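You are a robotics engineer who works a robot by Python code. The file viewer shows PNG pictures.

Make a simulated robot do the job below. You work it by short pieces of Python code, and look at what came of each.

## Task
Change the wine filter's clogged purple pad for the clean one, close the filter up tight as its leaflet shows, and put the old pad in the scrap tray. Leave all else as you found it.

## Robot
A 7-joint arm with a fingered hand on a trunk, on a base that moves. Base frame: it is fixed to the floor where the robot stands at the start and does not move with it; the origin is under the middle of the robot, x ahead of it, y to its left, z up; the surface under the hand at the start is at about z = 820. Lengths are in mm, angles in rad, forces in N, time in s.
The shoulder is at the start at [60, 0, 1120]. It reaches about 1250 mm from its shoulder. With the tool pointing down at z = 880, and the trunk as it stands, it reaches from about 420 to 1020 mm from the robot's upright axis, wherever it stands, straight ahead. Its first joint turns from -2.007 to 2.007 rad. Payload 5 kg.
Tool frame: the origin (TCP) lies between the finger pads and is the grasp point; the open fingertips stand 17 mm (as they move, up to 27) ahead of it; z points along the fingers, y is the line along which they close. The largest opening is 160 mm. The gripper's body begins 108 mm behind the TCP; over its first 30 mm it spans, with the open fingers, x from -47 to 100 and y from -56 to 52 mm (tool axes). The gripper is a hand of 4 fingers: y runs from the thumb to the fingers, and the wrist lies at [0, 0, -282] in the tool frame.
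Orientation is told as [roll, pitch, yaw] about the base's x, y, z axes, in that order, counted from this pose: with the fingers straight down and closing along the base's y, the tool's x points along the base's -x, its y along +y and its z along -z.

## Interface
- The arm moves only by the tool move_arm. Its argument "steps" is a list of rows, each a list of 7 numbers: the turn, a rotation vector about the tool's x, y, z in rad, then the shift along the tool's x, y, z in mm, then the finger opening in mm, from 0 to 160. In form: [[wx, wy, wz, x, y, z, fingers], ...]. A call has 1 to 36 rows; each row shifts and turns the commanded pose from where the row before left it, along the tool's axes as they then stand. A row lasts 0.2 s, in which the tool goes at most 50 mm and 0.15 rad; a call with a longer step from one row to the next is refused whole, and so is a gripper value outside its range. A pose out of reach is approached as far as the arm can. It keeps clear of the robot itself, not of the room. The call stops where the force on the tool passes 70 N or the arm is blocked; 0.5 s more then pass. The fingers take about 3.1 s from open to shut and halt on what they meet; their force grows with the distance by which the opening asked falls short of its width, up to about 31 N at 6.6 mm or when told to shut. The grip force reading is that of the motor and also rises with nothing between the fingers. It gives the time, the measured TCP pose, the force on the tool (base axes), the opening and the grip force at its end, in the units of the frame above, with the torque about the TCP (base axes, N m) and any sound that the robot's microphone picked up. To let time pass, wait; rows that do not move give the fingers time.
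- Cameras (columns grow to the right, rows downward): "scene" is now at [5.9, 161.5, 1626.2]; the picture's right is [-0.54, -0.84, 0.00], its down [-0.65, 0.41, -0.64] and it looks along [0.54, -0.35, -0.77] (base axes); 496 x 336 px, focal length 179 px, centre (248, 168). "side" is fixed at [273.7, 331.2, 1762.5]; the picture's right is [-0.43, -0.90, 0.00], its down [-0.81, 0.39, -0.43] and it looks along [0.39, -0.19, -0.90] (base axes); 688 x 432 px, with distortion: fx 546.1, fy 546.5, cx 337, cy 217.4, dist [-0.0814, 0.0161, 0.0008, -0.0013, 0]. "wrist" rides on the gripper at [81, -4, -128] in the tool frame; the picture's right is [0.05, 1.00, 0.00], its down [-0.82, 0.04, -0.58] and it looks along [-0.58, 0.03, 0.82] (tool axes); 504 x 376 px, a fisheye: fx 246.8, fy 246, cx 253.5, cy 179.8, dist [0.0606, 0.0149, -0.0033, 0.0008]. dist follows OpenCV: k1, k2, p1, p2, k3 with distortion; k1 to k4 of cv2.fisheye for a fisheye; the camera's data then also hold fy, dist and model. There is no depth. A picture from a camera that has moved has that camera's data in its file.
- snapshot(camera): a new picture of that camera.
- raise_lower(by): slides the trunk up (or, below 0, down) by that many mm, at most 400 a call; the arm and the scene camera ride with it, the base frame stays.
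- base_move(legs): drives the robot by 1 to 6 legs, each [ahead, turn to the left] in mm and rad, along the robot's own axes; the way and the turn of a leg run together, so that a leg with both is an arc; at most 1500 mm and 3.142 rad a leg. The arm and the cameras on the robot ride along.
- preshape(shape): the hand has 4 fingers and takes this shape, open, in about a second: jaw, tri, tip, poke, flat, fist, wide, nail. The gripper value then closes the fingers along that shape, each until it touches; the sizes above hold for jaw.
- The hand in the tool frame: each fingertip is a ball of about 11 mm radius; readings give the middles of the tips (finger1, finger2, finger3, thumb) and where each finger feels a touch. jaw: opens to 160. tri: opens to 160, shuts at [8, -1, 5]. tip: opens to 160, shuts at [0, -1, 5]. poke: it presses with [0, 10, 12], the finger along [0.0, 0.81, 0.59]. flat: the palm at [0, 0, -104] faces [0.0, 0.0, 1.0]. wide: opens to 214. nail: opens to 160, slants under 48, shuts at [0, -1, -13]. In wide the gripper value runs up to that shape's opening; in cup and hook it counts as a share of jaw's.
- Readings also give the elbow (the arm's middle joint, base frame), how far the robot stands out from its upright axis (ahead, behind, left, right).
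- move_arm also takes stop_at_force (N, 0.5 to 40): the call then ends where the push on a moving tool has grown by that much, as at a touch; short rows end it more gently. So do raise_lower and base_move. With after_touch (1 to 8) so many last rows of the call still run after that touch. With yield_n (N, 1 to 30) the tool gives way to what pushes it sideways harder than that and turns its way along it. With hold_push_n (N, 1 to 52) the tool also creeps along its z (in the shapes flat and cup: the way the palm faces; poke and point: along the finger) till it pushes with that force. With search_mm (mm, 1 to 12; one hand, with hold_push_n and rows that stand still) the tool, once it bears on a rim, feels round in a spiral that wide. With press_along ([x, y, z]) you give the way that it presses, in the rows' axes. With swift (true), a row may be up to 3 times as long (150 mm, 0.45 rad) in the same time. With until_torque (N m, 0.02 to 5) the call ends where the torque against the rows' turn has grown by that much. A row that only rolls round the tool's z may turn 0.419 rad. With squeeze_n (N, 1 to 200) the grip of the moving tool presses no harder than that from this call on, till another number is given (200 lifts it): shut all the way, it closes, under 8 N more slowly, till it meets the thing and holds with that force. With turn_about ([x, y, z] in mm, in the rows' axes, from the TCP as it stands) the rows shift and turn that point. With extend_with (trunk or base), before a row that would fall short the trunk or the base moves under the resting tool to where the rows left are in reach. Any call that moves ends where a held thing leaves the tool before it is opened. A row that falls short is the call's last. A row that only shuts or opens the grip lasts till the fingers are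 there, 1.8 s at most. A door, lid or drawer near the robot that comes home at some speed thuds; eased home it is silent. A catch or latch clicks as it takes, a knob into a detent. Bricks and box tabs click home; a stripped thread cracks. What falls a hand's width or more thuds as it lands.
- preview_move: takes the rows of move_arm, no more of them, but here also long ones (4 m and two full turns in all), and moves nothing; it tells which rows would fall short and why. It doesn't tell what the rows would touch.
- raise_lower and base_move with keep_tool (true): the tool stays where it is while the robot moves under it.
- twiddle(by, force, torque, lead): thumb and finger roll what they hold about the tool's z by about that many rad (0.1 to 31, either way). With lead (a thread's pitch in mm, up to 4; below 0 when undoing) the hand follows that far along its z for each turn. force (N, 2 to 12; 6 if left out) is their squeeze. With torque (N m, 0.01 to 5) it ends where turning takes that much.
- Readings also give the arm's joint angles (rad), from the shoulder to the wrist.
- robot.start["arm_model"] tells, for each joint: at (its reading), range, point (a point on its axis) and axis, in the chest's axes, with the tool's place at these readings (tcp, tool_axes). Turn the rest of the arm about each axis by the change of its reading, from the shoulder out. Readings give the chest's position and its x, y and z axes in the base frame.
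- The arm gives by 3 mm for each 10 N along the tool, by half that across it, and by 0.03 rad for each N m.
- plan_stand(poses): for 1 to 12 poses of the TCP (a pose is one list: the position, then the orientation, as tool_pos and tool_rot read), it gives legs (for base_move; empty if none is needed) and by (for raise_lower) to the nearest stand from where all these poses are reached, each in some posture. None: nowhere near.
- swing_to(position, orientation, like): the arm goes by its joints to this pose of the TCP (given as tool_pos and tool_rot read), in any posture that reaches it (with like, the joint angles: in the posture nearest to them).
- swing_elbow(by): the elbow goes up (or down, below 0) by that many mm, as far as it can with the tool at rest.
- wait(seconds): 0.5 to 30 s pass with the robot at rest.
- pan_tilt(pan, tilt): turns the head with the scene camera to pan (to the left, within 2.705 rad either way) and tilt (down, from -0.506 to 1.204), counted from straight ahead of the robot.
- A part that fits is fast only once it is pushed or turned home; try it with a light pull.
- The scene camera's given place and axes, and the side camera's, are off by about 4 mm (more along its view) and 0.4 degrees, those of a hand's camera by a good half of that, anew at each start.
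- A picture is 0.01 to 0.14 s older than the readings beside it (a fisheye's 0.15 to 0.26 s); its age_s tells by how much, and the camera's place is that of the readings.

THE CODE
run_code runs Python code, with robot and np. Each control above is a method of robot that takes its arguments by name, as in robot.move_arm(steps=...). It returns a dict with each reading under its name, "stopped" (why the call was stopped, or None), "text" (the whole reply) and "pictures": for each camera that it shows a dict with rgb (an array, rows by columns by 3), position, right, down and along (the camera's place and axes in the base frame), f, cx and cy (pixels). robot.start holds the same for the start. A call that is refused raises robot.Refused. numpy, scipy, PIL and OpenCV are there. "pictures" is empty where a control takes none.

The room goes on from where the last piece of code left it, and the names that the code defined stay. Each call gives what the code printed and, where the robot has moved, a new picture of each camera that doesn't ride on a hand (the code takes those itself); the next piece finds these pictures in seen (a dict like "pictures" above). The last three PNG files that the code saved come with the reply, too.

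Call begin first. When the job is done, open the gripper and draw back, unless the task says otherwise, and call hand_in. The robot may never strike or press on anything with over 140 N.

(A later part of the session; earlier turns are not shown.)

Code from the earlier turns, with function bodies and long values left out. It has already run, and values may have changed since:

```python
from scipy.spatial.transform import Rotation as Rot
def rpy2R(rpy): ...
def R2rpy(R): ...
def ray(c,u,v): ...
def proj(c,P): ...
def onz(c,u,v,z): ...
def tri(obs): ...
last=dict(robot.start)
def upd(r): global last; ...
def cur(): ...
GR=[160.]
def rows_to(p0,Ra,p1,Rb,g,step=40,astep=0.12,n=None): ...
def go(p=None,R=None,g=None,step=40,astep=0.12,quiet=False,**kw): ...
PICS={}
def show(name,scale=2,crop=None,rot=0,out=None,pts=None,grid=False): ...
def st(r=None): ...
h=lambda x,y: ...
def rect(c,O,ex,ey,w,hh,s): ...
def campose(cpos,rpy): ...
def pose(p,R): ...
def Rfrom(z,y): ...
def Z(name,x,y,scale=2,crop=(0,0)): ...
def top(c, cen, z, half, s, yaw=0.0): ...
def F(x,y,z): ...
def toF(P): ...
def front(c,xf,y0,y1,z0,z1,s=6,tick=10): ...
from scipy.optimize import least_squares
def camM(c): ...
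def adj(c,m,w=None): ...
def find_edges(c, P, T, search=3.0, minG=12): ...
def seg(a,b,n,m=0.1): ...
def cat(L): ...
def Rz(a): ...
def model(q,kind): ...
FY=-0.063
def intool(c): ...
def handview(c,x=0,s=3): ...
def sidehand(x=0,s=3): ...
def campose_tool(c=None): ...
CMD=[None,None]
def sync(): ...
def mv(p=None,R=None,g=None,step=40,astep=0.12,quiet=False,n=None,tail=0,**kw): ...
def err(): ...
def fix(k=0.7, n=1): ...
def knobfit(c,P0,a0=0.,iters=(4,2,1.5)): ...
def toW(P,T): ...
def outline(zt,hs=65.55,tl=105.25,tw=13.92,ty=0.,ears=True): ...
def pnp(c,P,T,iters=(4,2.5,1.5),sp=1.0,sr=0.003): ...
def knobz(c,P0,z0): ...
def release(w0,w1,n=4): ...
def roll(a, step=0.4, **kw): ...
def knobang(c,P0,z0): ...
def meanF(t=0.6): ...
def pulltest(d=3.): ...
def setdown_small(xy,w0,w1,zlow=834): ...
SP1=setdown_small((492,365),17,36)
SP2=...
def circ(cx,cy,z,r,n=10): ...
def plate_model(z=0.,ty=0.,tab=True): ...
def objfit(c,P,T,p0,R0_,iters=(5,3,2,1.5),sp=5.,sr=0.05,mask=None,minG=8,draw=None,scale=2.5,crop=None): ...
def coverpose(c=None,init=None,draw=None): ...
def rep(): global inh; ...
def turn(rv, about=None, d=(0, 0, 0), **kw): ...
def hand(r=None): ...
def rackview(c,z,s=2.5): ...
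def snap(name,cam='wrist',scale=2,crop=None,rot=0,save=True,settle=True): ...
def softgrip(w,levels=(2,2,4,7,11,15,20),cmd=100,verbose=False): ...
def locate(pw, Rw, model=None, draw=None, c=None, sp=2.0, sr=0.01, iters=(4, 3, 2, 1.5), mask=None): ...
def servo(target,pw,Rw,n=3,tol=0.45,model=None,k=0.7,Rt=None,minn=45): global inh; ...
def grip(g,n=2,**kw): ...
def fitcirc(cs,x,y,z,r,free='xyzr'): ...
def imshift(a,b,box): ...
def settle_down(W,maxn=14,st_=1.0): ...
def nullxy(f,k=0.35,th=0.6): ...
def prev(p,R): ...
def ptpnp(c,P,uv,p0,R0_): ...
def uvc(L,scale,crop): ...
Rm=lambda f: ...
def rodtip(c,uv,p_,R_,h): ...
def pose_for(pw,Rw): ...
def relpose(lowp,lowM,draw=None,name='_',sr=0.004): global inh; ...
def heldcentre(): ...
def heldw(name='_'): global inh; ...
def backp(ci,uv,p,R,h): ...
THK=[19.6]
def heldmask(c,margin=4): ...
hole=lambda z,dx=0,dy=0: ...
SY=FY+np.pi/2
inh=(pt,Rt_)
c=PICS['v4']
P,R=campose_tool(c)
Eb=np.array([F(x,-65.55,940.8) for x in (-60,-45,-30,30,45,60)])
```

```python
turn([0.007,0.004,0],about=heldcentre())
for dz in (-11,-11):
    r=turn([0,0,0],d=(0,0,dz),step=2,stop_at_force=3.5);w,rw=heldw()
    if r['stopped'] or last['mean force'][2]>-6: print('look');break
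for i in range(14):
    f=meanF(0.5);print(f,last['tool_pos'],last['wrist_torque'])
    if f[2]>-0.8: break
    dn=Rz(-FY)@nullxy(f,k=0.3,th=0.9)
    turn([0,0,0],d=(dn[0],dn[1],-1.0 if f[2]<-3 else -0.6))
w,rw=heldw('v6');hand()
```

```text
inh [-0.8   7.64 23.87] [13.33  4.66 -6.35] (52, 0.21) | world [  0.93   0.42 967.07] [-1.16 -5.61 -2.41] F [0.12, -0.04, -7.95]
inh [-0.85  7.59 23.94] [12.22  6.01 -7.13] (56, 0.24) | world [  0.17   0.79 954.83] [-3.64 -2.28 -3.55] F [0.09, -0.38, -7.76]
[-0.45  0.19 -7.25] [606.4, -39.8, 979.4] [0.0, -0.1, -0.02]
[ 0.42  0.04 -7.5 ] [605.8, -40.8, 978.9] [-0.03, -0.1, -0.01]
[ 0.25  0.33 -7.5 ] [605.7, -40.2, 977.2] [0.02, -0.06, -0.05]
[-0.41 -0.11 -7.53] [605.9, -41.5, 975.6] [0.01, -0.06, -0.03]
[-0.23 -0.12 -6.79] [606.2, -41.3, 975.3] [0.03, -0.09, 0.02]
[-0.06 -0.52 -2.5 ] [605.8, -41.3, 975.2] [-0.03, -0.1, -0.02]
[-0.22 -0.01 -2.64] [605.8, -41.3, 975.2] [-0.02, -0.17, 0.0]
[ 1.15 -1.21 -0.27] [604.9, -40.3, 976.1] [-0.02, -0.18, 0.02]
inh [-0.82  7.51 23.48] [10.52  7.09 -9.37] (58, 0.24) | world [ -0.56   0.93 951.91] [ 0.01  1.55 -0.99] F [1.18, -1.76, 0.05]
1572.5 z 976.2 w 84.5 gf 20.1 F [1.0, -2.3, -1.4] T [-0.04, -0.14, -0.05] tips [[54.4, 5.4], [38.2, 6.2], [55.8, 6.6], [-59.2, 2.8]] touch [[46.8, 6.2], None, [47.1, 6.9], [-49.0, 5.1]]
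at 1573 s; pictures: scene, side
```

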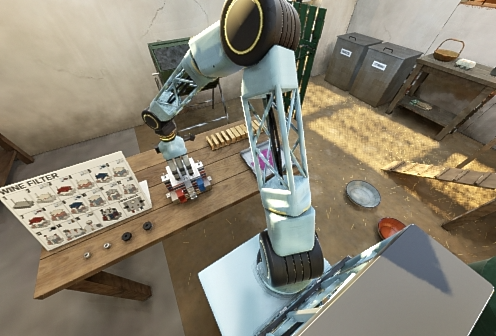

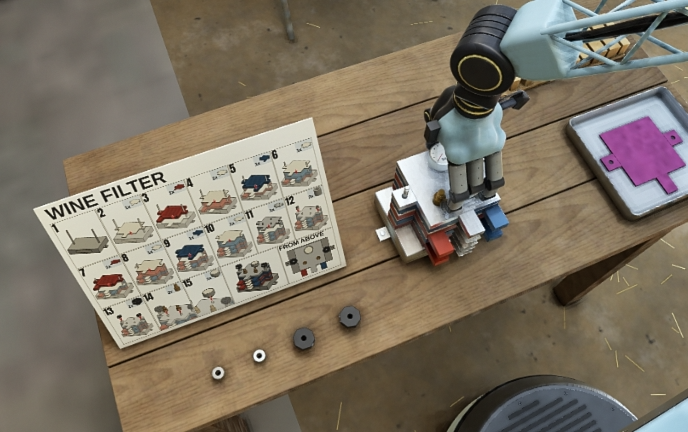

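```python
for g in (80,88,96,104,116):
    grip(g,2)
hand()
P,R=CMD
r=mv(P+[0,0,40],step=4,stop_at_force=3,quiet=True)
c=snap('v7',save=False);p_,R_,pt,Rt_,qq=locate(F(0,0,951.6),Rz(FY),c=c,draw='fit')
print(toF(p_),Rot.from_matrix(Rz(-FY)@R_).as_rotvec()*1e3,qq)
mv([P[0],P[1],1075],step=20,quiet=True)
mv([510,60,1075],[0,0,SY],quiet=True)
r=upd(robot.preshape(shape='tip'));GR[0]=38.;grip(38,2);st()
snap('sd',cam='side',scale=5,crop=(350,110,540,290))
show('sp1',2)
print(toF(np.array([491,364,0])), 'SP1' in globals() and SP1, 'SP2' in globals() and SP2)
```

```text
1584.3 z 976.2 w 113.1 gf 0.0 F [-0.3, 0.5, -0.1] T [0.02, -0.02, -0.02] tips [[68.0, 6.1], [68.0, 6.9], [67.7, 6.7], [-69.8, 4.0]] touch []
[ -0.68   0.84 953.63] [11.81  1.68 -0.15] (69, 0.34)
t 1593.8 pos [ 508.    56.6 1074.5] rot [0.004, -0.005, 1.507] F [-0.3 -0.5  0.3] T [-0.01  0.   -0.05] w 39.1 gf 0.0  
    mean force : [0.07, 0.07, -0.06]
[-131.67  396.62    0.  ] [492.52 365.43 837.86] [495.14 439.04 838.07]
at 1594 s; pictures: scene, side, fit.png, sd.png, sp1.png
```

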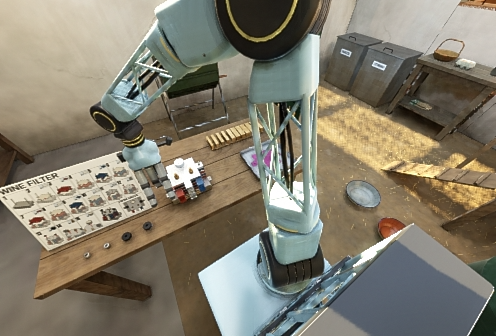

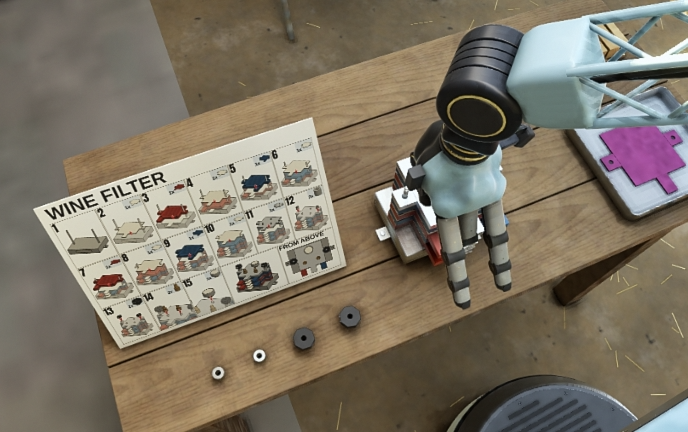

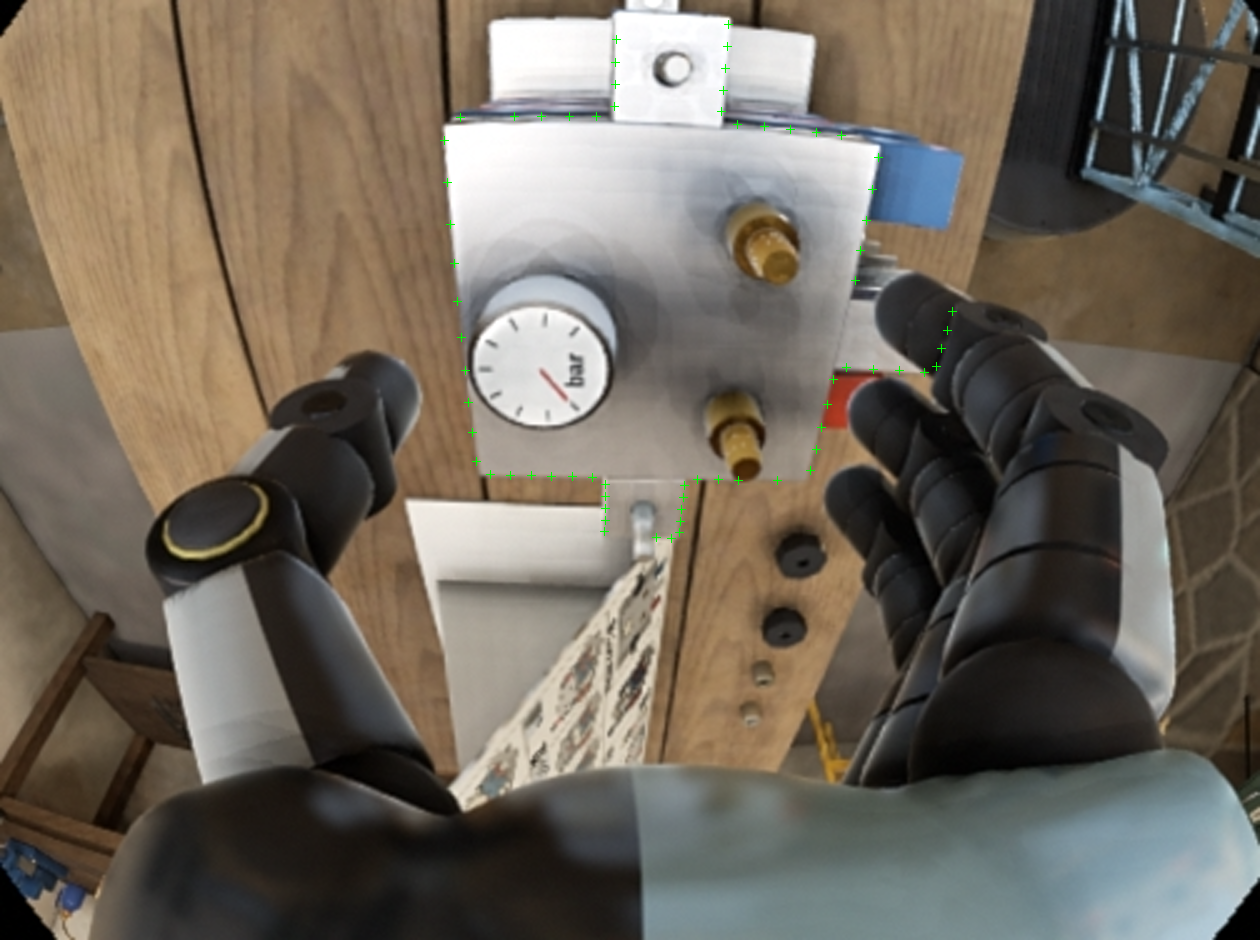

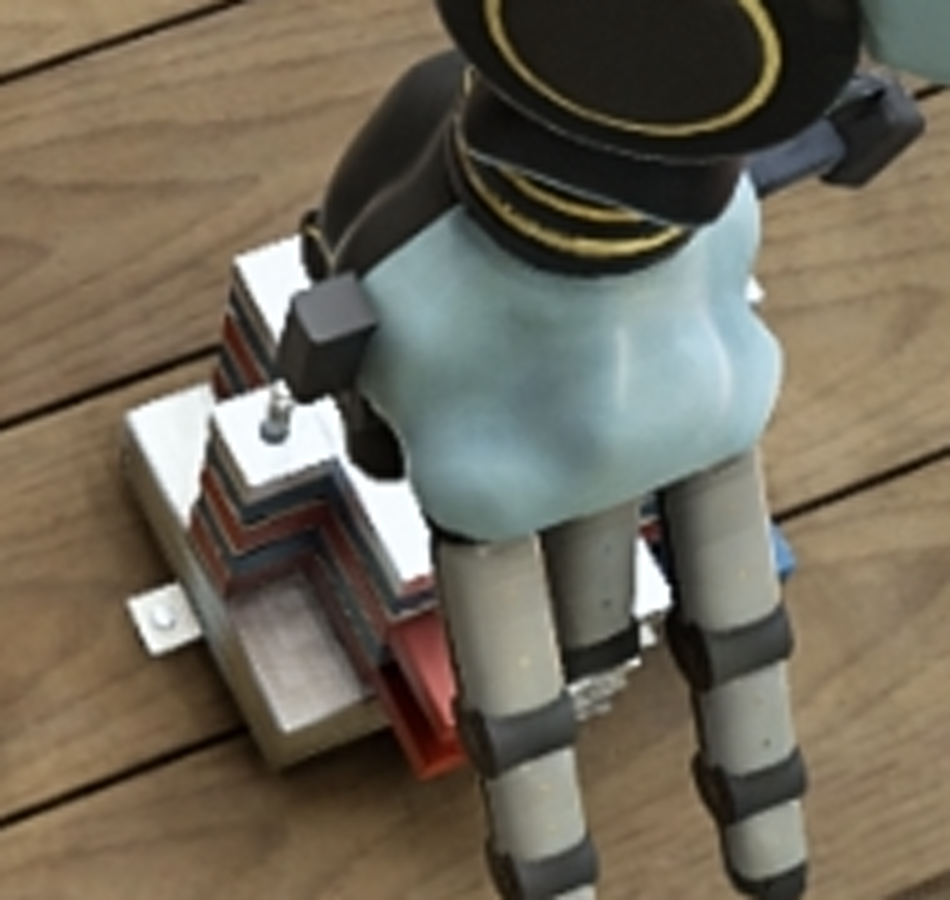

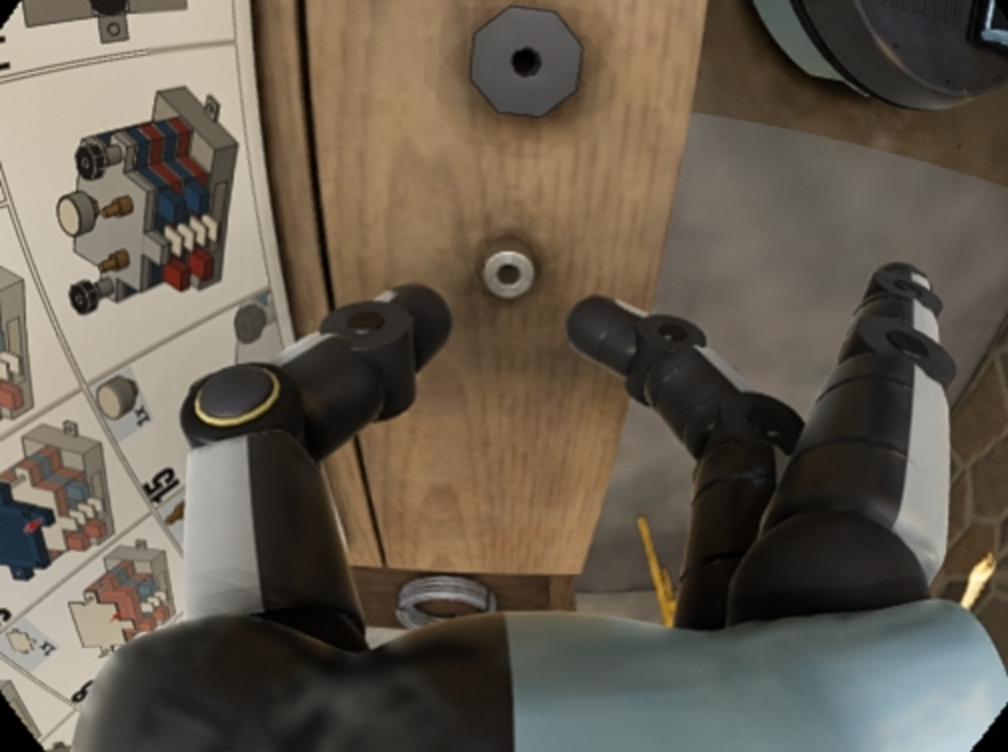

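```python
def ringfit(c,P0,rs=(9.75,),iters=(5,3,2,1.5),minG=5,mask=None,freez=False):
    x=np.array(P0,float)
    def mod(x): return cat([circ(x[0],x[1],x[2],r,20) for r in rs])
    for sr in iters:
        me,nr,ok=find_edges(c,*mod(x),search=sr,minG=minG)
        if mask is not None: ok&=mask(mod(x)[0])
        z0=x[2]
        s=least_squares(lambda y:np.r_[((proj(c,mod(y)[0])-me)*nr).sum(1)[ok],(y[2]-z0)*(0.01 if freez else 10)],x,loss='cauchy',f_scale=0.4);x=s.x
    return x,s.cost,int(ok.sum()),mod(x)[0][ok]
mv([495.1,439,1075],quiet=True)
mv([495.1,439,865],step=25,tail=1)
c=snap('t0',save=False)
x,cost,n,pts=ringfit(c,[495.5,439,837.5]);P,R=campose_tool(c)
print(x,cost,n,'in tool',R.T@(x-P))
show('t0',10,crop=(200,95,310,195),pts=pts)
```

```text
t 1598.6 pos [492.1 439.6 865.7] rot [0.003, -0.001, 1.505] F [ 0.1 -0.3 -0.1] T [ 0.   -0.02  0.01] w 38.3 gf 0.1  
[494.64 438.04 837.5 ] 0.33828588976304935 20 in tool [ 1.16 -2.81 27.99]
at 1599 s; pictures: scene, side, t0.png
```

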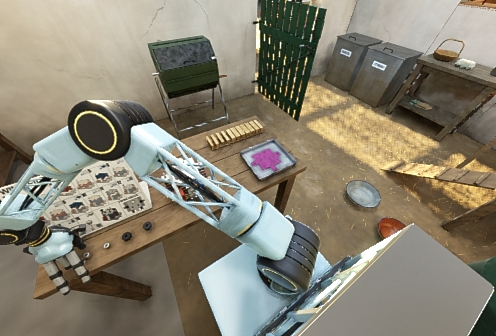

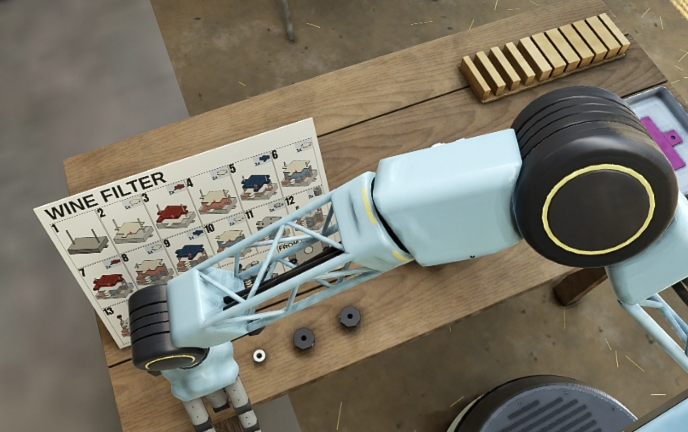

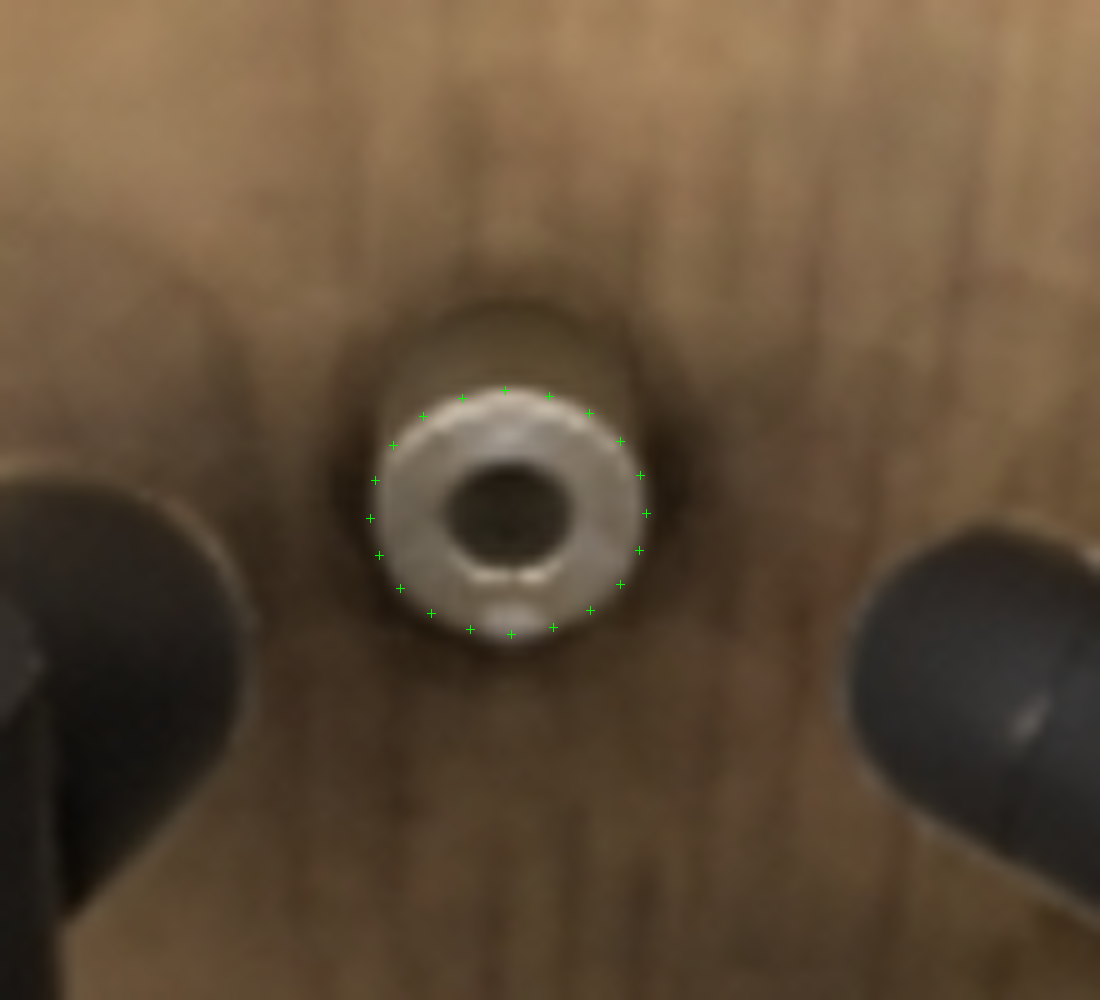

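```python
def ringtool(name,zt,x0=(0,-1),r=9.75,**kw):
    c=snap(name,save=False);ci=intool(c)
    x,cost,n,pts=ringfit(ci,[x0[0],x0[1],zt],rs=(r,),**kw)
    PICS['_d']=ci;show('_d',10,crop=(200,115,310,215),pts=pts,out=name)
    print('ring in tool',x,round(cost,2),n)
    return x
P,R=CMD
mv(P+R@np.array([1.0,-1.8,20]),step=6,quiet=True,tail=1)
P,R=CMD
r=mv(P+[0,0,-9],step=1,stop_at_force=2.5);print(meanF())
x=ringtool('t1',1.5)
```

```text
t 1602.9 pos [494.9 436.6 838.6] rot [0.005, -0.001, 1.505] F [ 0.3 -0.9  1.1] T [ 0.01  0.01 -0.01] w 38.3 gf 0.1 STOP stopped in row 9: the force on the tool changed by as much as was asked; the commanded pose now lies on the row's line, as far along as the tool got
    touch : [None, [1.5, 27.7, 19.2], None, None]
    stopped in row 9 : the force on the tool changed by as much as was asked; the commanded pose now lies on the row's line, as far along as the tool got
[ 0.07 -0.13  0.61]
ring in tool [-0.59 -0.99  1.49] 0.33 20
at 1605 s; pictures: scene, side, t1.png
```

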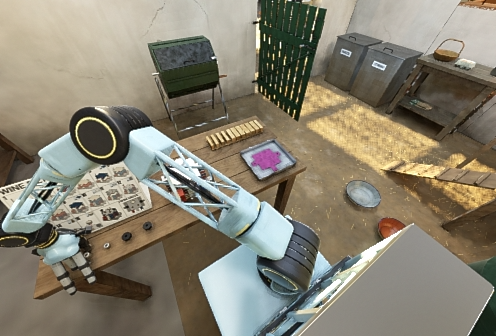

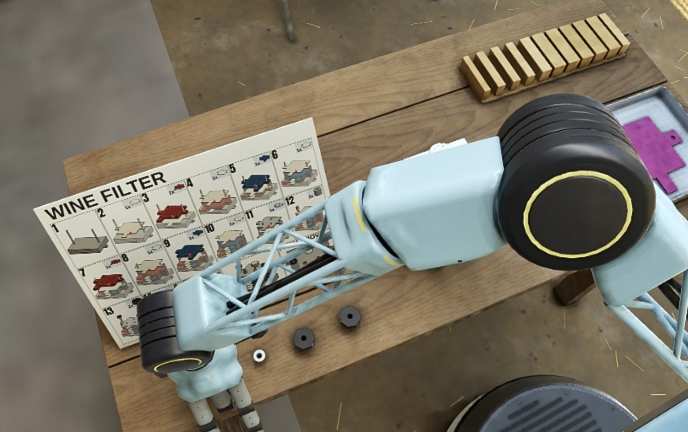

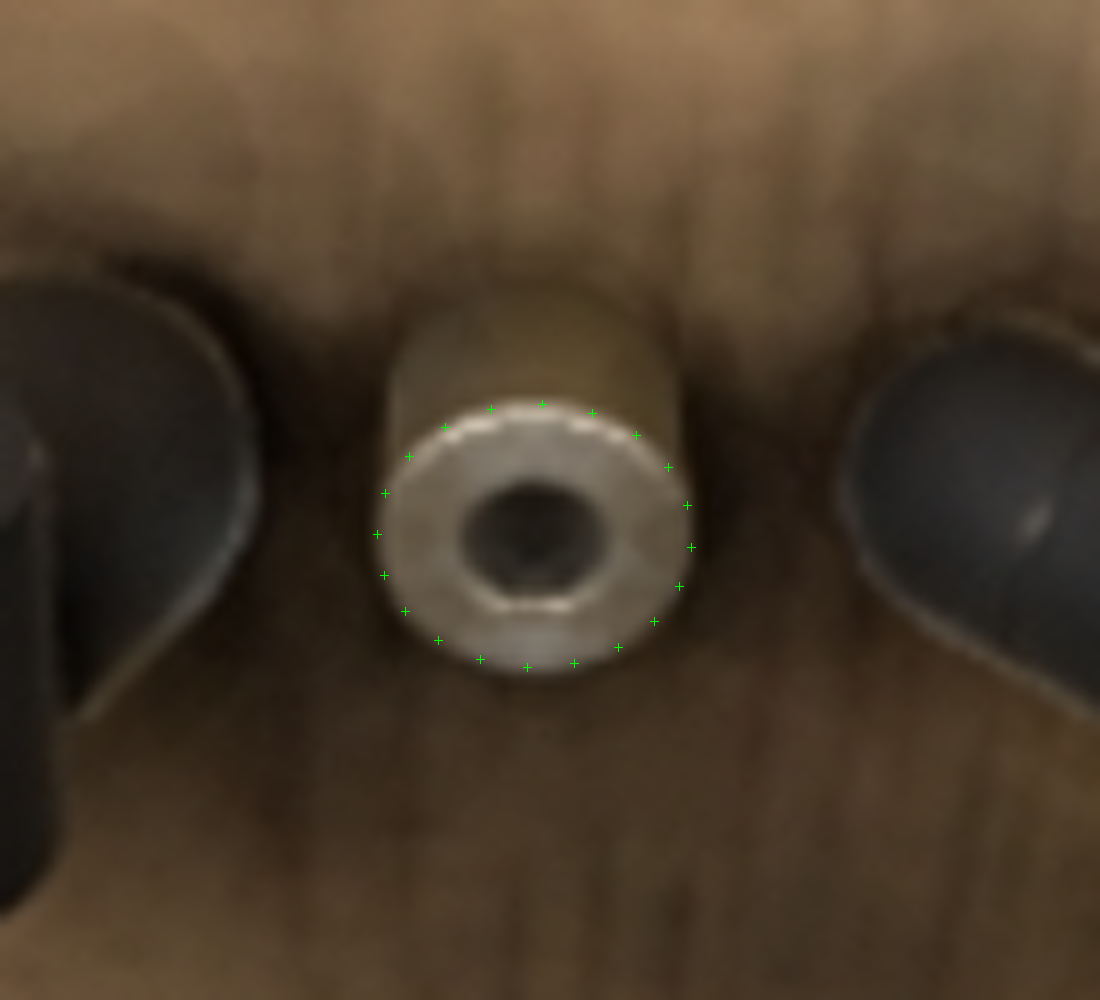

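```python
P,R=CMD
mv(P+R@np.array([-0.5,0,-0.3]),quiet=True,tail=1)
grip(28,2)
for sq in (2,2,4,7,10):
    r=grip(12,3,squeeze_n=sq);hand()
P,R=CMD
mv(P+[0,0,25],step=5,quiet=True,tail=1);hand()
x=ringtool('t2',1.8)
```

```text
1607.8 z 839.3 w 15.8 gf 2.2 F [0.3, -0.4, 0.5] T [0.0, 0.0, 0.02] tips [[116.8, -8.1], [18.0, 5.8], [116.6, -8.0], [-21.5, 3.1]] touch [None, [10.1, 6.1], None, [-9.5, 4.3]]
1608.5 z 839.3 w 15.8 gf 2.4 F [1.3, -0.8, 0.5] T [-0.02, 0.0, 0.02] tips [[116.2, -8.2], [18.0, 5.8], [116.4, -7.3], [-21.5, 3.1]] touch [None, [9.1, 6.2], None, [-10.6, 3.6]]
1609.3 z 839.1 w 16.2 gf 3.8 F [0.0, -0.7, -0.5] T [-0.01, -0.01, 0.01] tips [[107.7, -1.9], [18.0, 5.8], [106.9, -2.4], [-19.6, 3.9]] touch [None, [9.0, 5.9], None, [-10.1, 4.2]]
1610.0 z 839.2 w 15.0 gf 6.7 F [0.3, 0.0, 0.5] T [0.01, 0.06, 0.01] tips [[97.2, 3.1], [17.0, 5.8], [96.7, 3.5], [-19.6, 3.9]] touch [None, [9.5, 6.0], None, [-10.1, 3.9]]
1610.7 z 839.2 w 14.2 gf 10.2 F [0.1, -0.4, -0.6] T [0.0, 0.0, -0.01] tips [[94.5, 4.5], [17.0, 5.8], [95.2, 3.8], [-19.6, 3.9]] touch [None, [10.1, 6.4], None, [-10.2, 4.7]]
1612.0 z 862.9 w 14.2 gf 10.2 F [-0.1, -0.4, 0.0] T [-0.03, -0.01, -0.03] tips [[94.5, 4.5], [17.0, 5.8], [95.2, 3.8], [-19.6, 3.9]] touch [None, [8.7, 6.6], None, [-10.0, 3.2]]
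ring in tool [-0.16 -0.41  1.8 ] 0.48 16
at 1613 s; pictures: scene, side, t2.png
```

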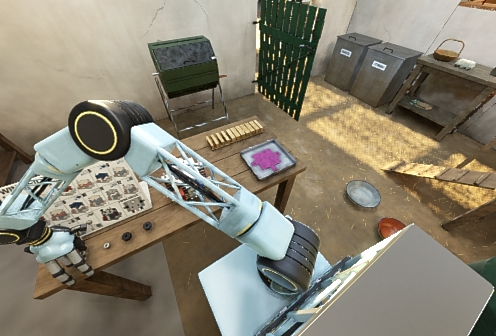

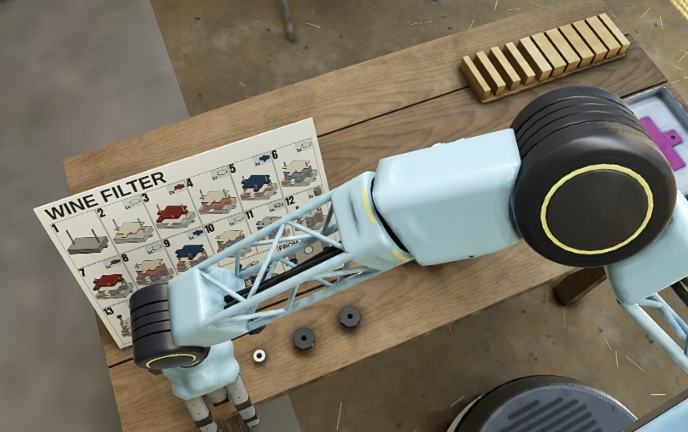

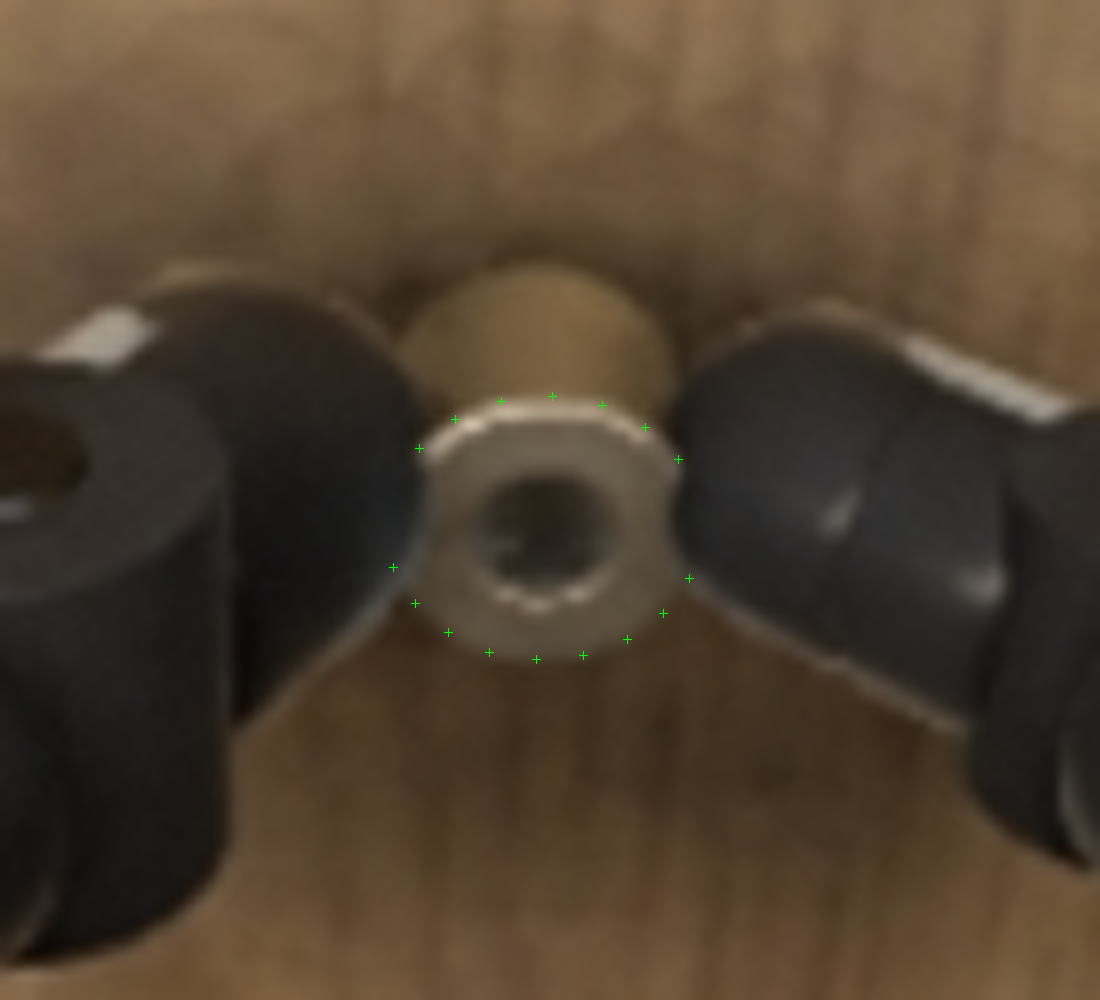

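```python
SPH=x.copy()
ci=PICS['_d'];print('bottom rim predicted',(proj(ci,np.array([[x[0]+9.75,x[1],19.8]]))-[200,115]+0.5)*10)
mv([495,439,1075],step=25,quiet=True)
mv([510,60,1075],quiet=True)
R=rpy2R([0,0,SY-0.1])
mv(F(0.3,-81.3,1075)-R@np.array([SPH[0],SPH[1],0]),R,quiet=True)
P,R=CMD
mv([P[0],P[1],1030],step=12,tail=1);print(last['joint angles'])
c=snap('t3',save=False);P,R=campose_tool(c)
axis=lambda zs: np.array([P+R@np.array([SPH[0],SPH[1],z]) for z in zs])
show('t3',2.5,pts=np.array([F(0.3,-81.3,981.5),F(0.3,-81.3,951.6)]))
show('t3',12,crop=(215,95,305,190),out='z1',pts=np.r_[axis([1.8]),np.array([F(0.3,-81.3,981.5),F(0.3,-81.3,951.6)])])
```

```text
bottom rim predicted [[550.02 262.34]]
t 1619.8 pos [ 591.8 -120.5 1029.8] rot [-0.006, 0.0, 1.408] F [-0.7  0.5 -0.4] T [ 0.   -0.03  0.01] w 14.1 gf 9.6  
    touch : [None, [-0.2, 8.4, 6.5], None, [0.4, -10.2, 4.4]]
[0.518, 0.393, 0.74, 1.979, -0.344, 0.888, -2.581]
at 1620 s; pictures: scene, side, t3.png, z1.png
```

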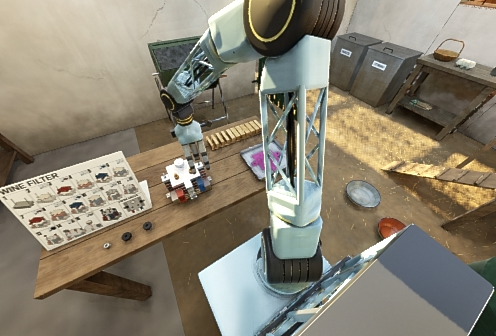

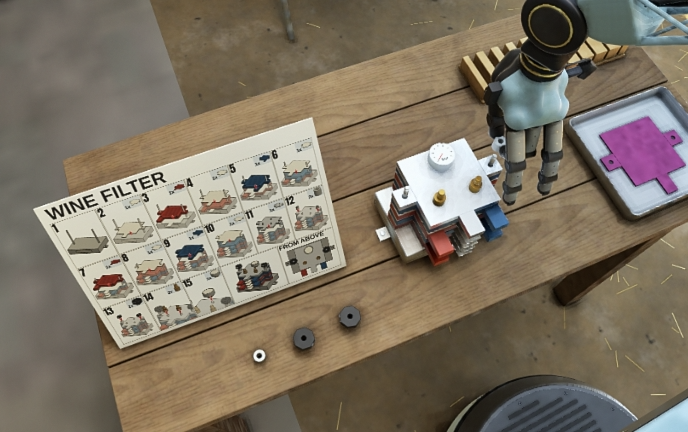

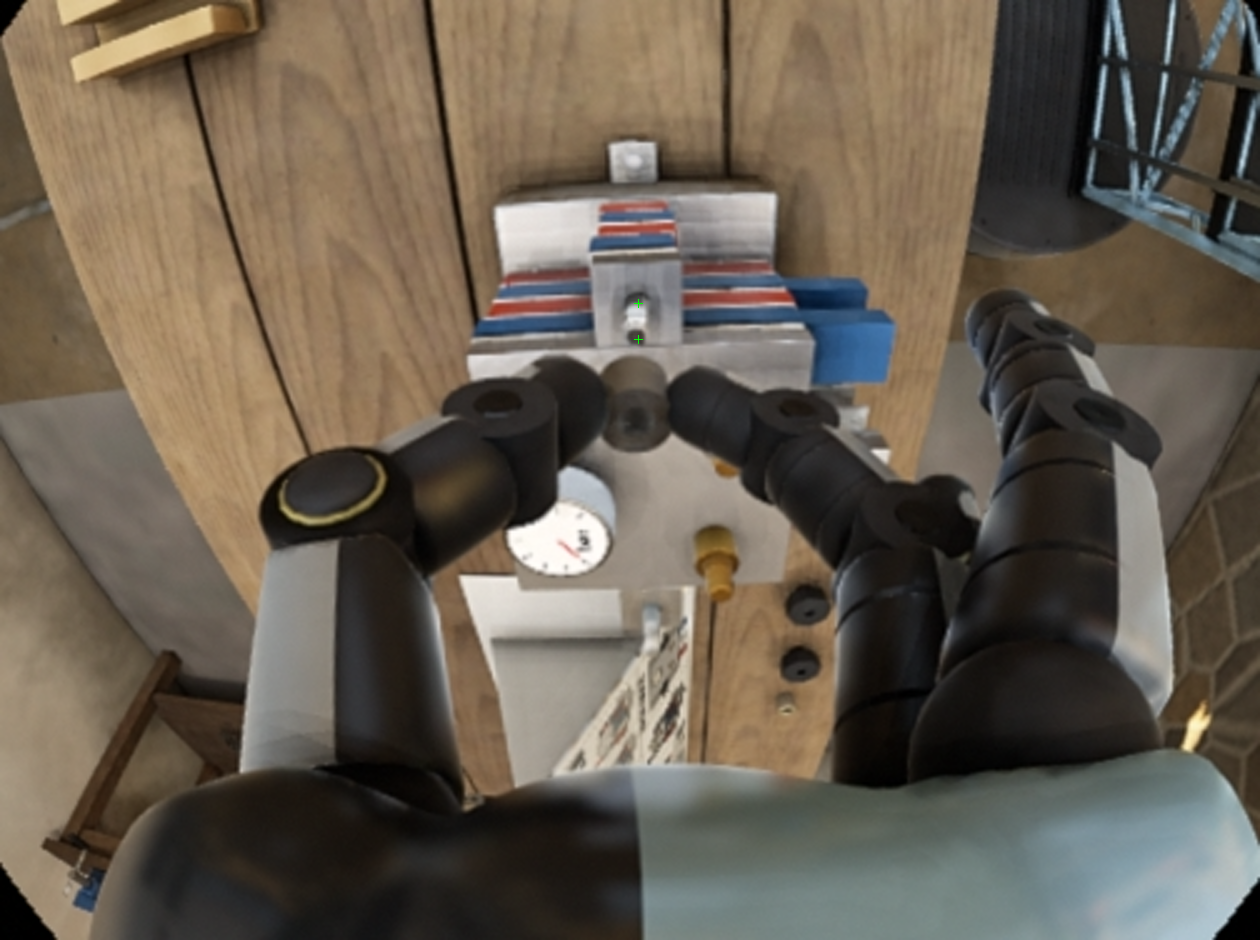

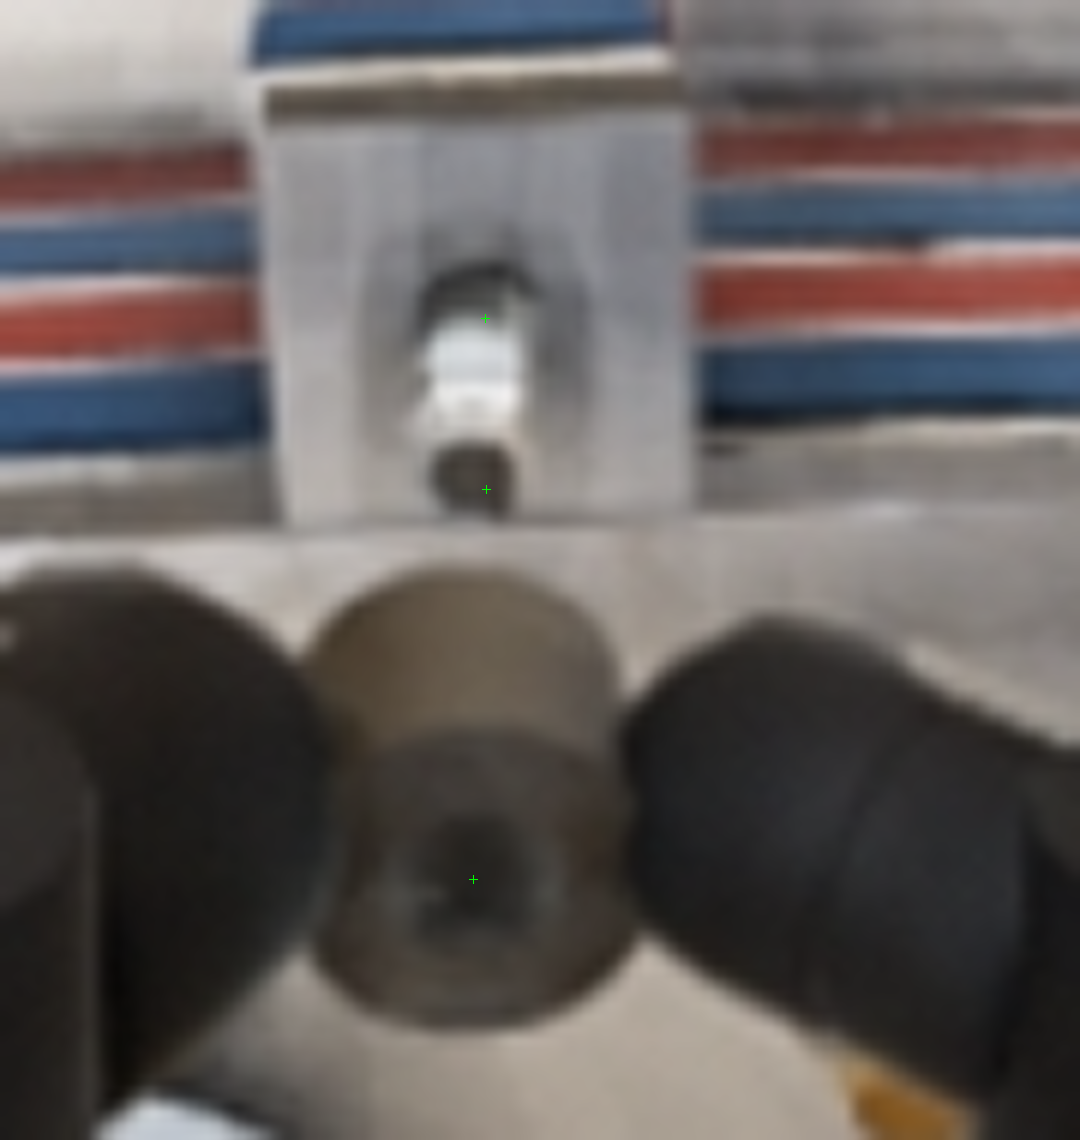

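```python
def spacerfit(c,top0,bot0):
    ci=intool(c)
    t,c1,n1,p1=ringfit(ci,top0,iters=(3,2,1.5),minG=3,mask=lambda Q:np.abs(Q[:,1]-top0[1])<8)
    b,c2,n2,p2=ringfit(ci,bot0,iters=(3,2,1.5),minG=3,mask=lambda Q:Q[:,0]-bot0[0]>2.5)
    PICS['_d']=ci;show('_d',12,crop=(215,95,305,190),pts=np.r_[p1,p2],out='z1')
    print('top',t,n1,'bottom',b,n2);return t,b
t,b=spacerfit(c,SPH,np.array([-0.5,-1.4,19.8]))
def onzt(c,uv,z):
    o,d=ray(c,*uv);return o+d*(z-o[2])/d[2]
tipw=onzt(c,uvc([(473,481)],12,(215,95))[0],981.5);print('tip',toF(tipw),'tool',R.T@(tipw-P))
print('bottom world',toF(P+R@b),'top world',toF(P+R@t))
# cover ear for depth: corners of ear top, hole
pts=[(15.5,-97.3,0),(-15.5,-97.3,0),(15.5,-65.55,0),(-15.5,-65.55,0)]
uv=uvc([(263,127),(694,103),(287,530),(697,517)],12,(215,95))
for p,u in zip(pts,uv): print(p,toF(onzt(c,u,951.6)))
```

```text
top [-0.45 -0.7   1.81] 11 bottom [-0.9  -1.03 19.8 ] 9
tip [  1.14 -81.94 981.5 ] tool [ 0.48 -0.12 48.81]
bottom world [   1.92  -80.63 1010.52] top world [   1.39  -81.02 1028.51]
(15.5, -97.3, 0) [ 15.56 -97.02 951.6 ]
(-15.5, -97.3, 0) [-15.32 -97.41 951.6 ]
(15.5, -65.55, 0) [ 16.33 -64.53 951.6 ]
(-15.5, -65.55, 0) [-15.15 -64.21 951.6 ]
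at 1620 s; pictures: z1.png
```

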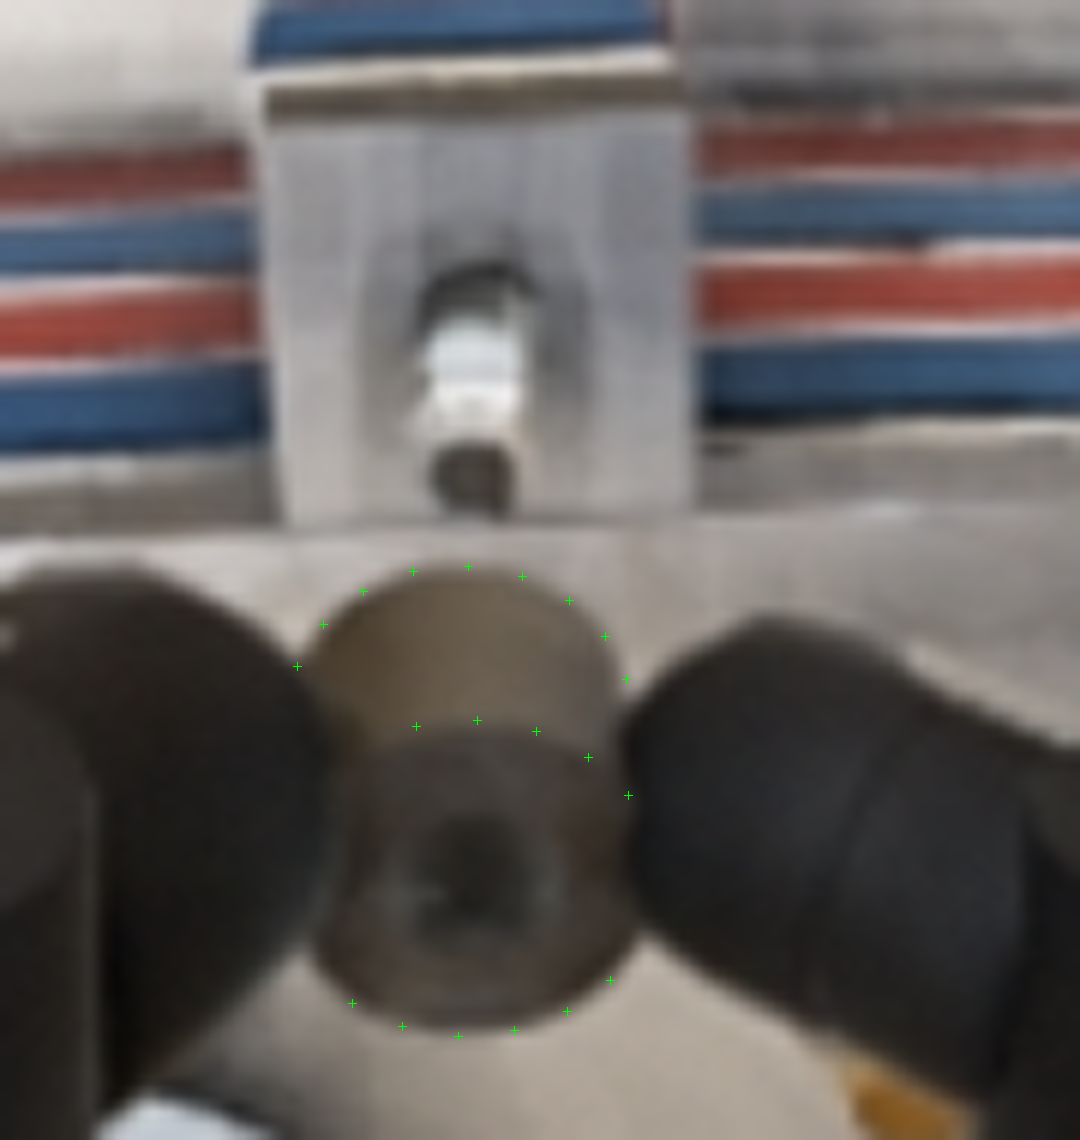

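```python
turn([0,0,0],d=(-0.7,-1.15,-24),step=6)
c=snap('t4',save=False);P,R=campose_tool(c);print('bottom world',toF(P+R@b))
r=turn([0,0,0],d=(0,0,-13),step=1.2,stop_at_force=1.8);print(meanF(),toF(np.array(last['tool_pos'])))
c=snap('t5',save=False);t2,b2=spacerfit(c,t,b)
show('t4',12,crop=(215,95,305,190),out='z0')
```

```text
bottom world [  2.39 -81.73 987.8 ]
t 1623.7 pos [ 592.8 -121.6 1001.8] rot [-0.006, 0.0, 1.408] F [-1.2 -0.4 -0.3] T [ 0.02  0.01 -0.02] w 14.3 gf 9.5 STOP stopped in row 5: the force on the tool changed by as much as was asked; the commanded pose now lies on the row's line, as far along as the tool got
    touch : [None, [-0.1, 8.5, 6.0], None, [0.6, -10.6, 3.8]]
    stopped in row 5 : the force on the tool changed by as much as was asked; the commanded pose now lies on the row's line, as far along as the tool got
[-0.69 -0.44 -0.06] [   0.5   -81.61 1001.9 ]
top [-0.45 -0.62  1.81] 14 bottom [-0.47 -0.83 19.8 ] 8
at 1625 s; pictures: scene, side, z1.png, z0.png
```

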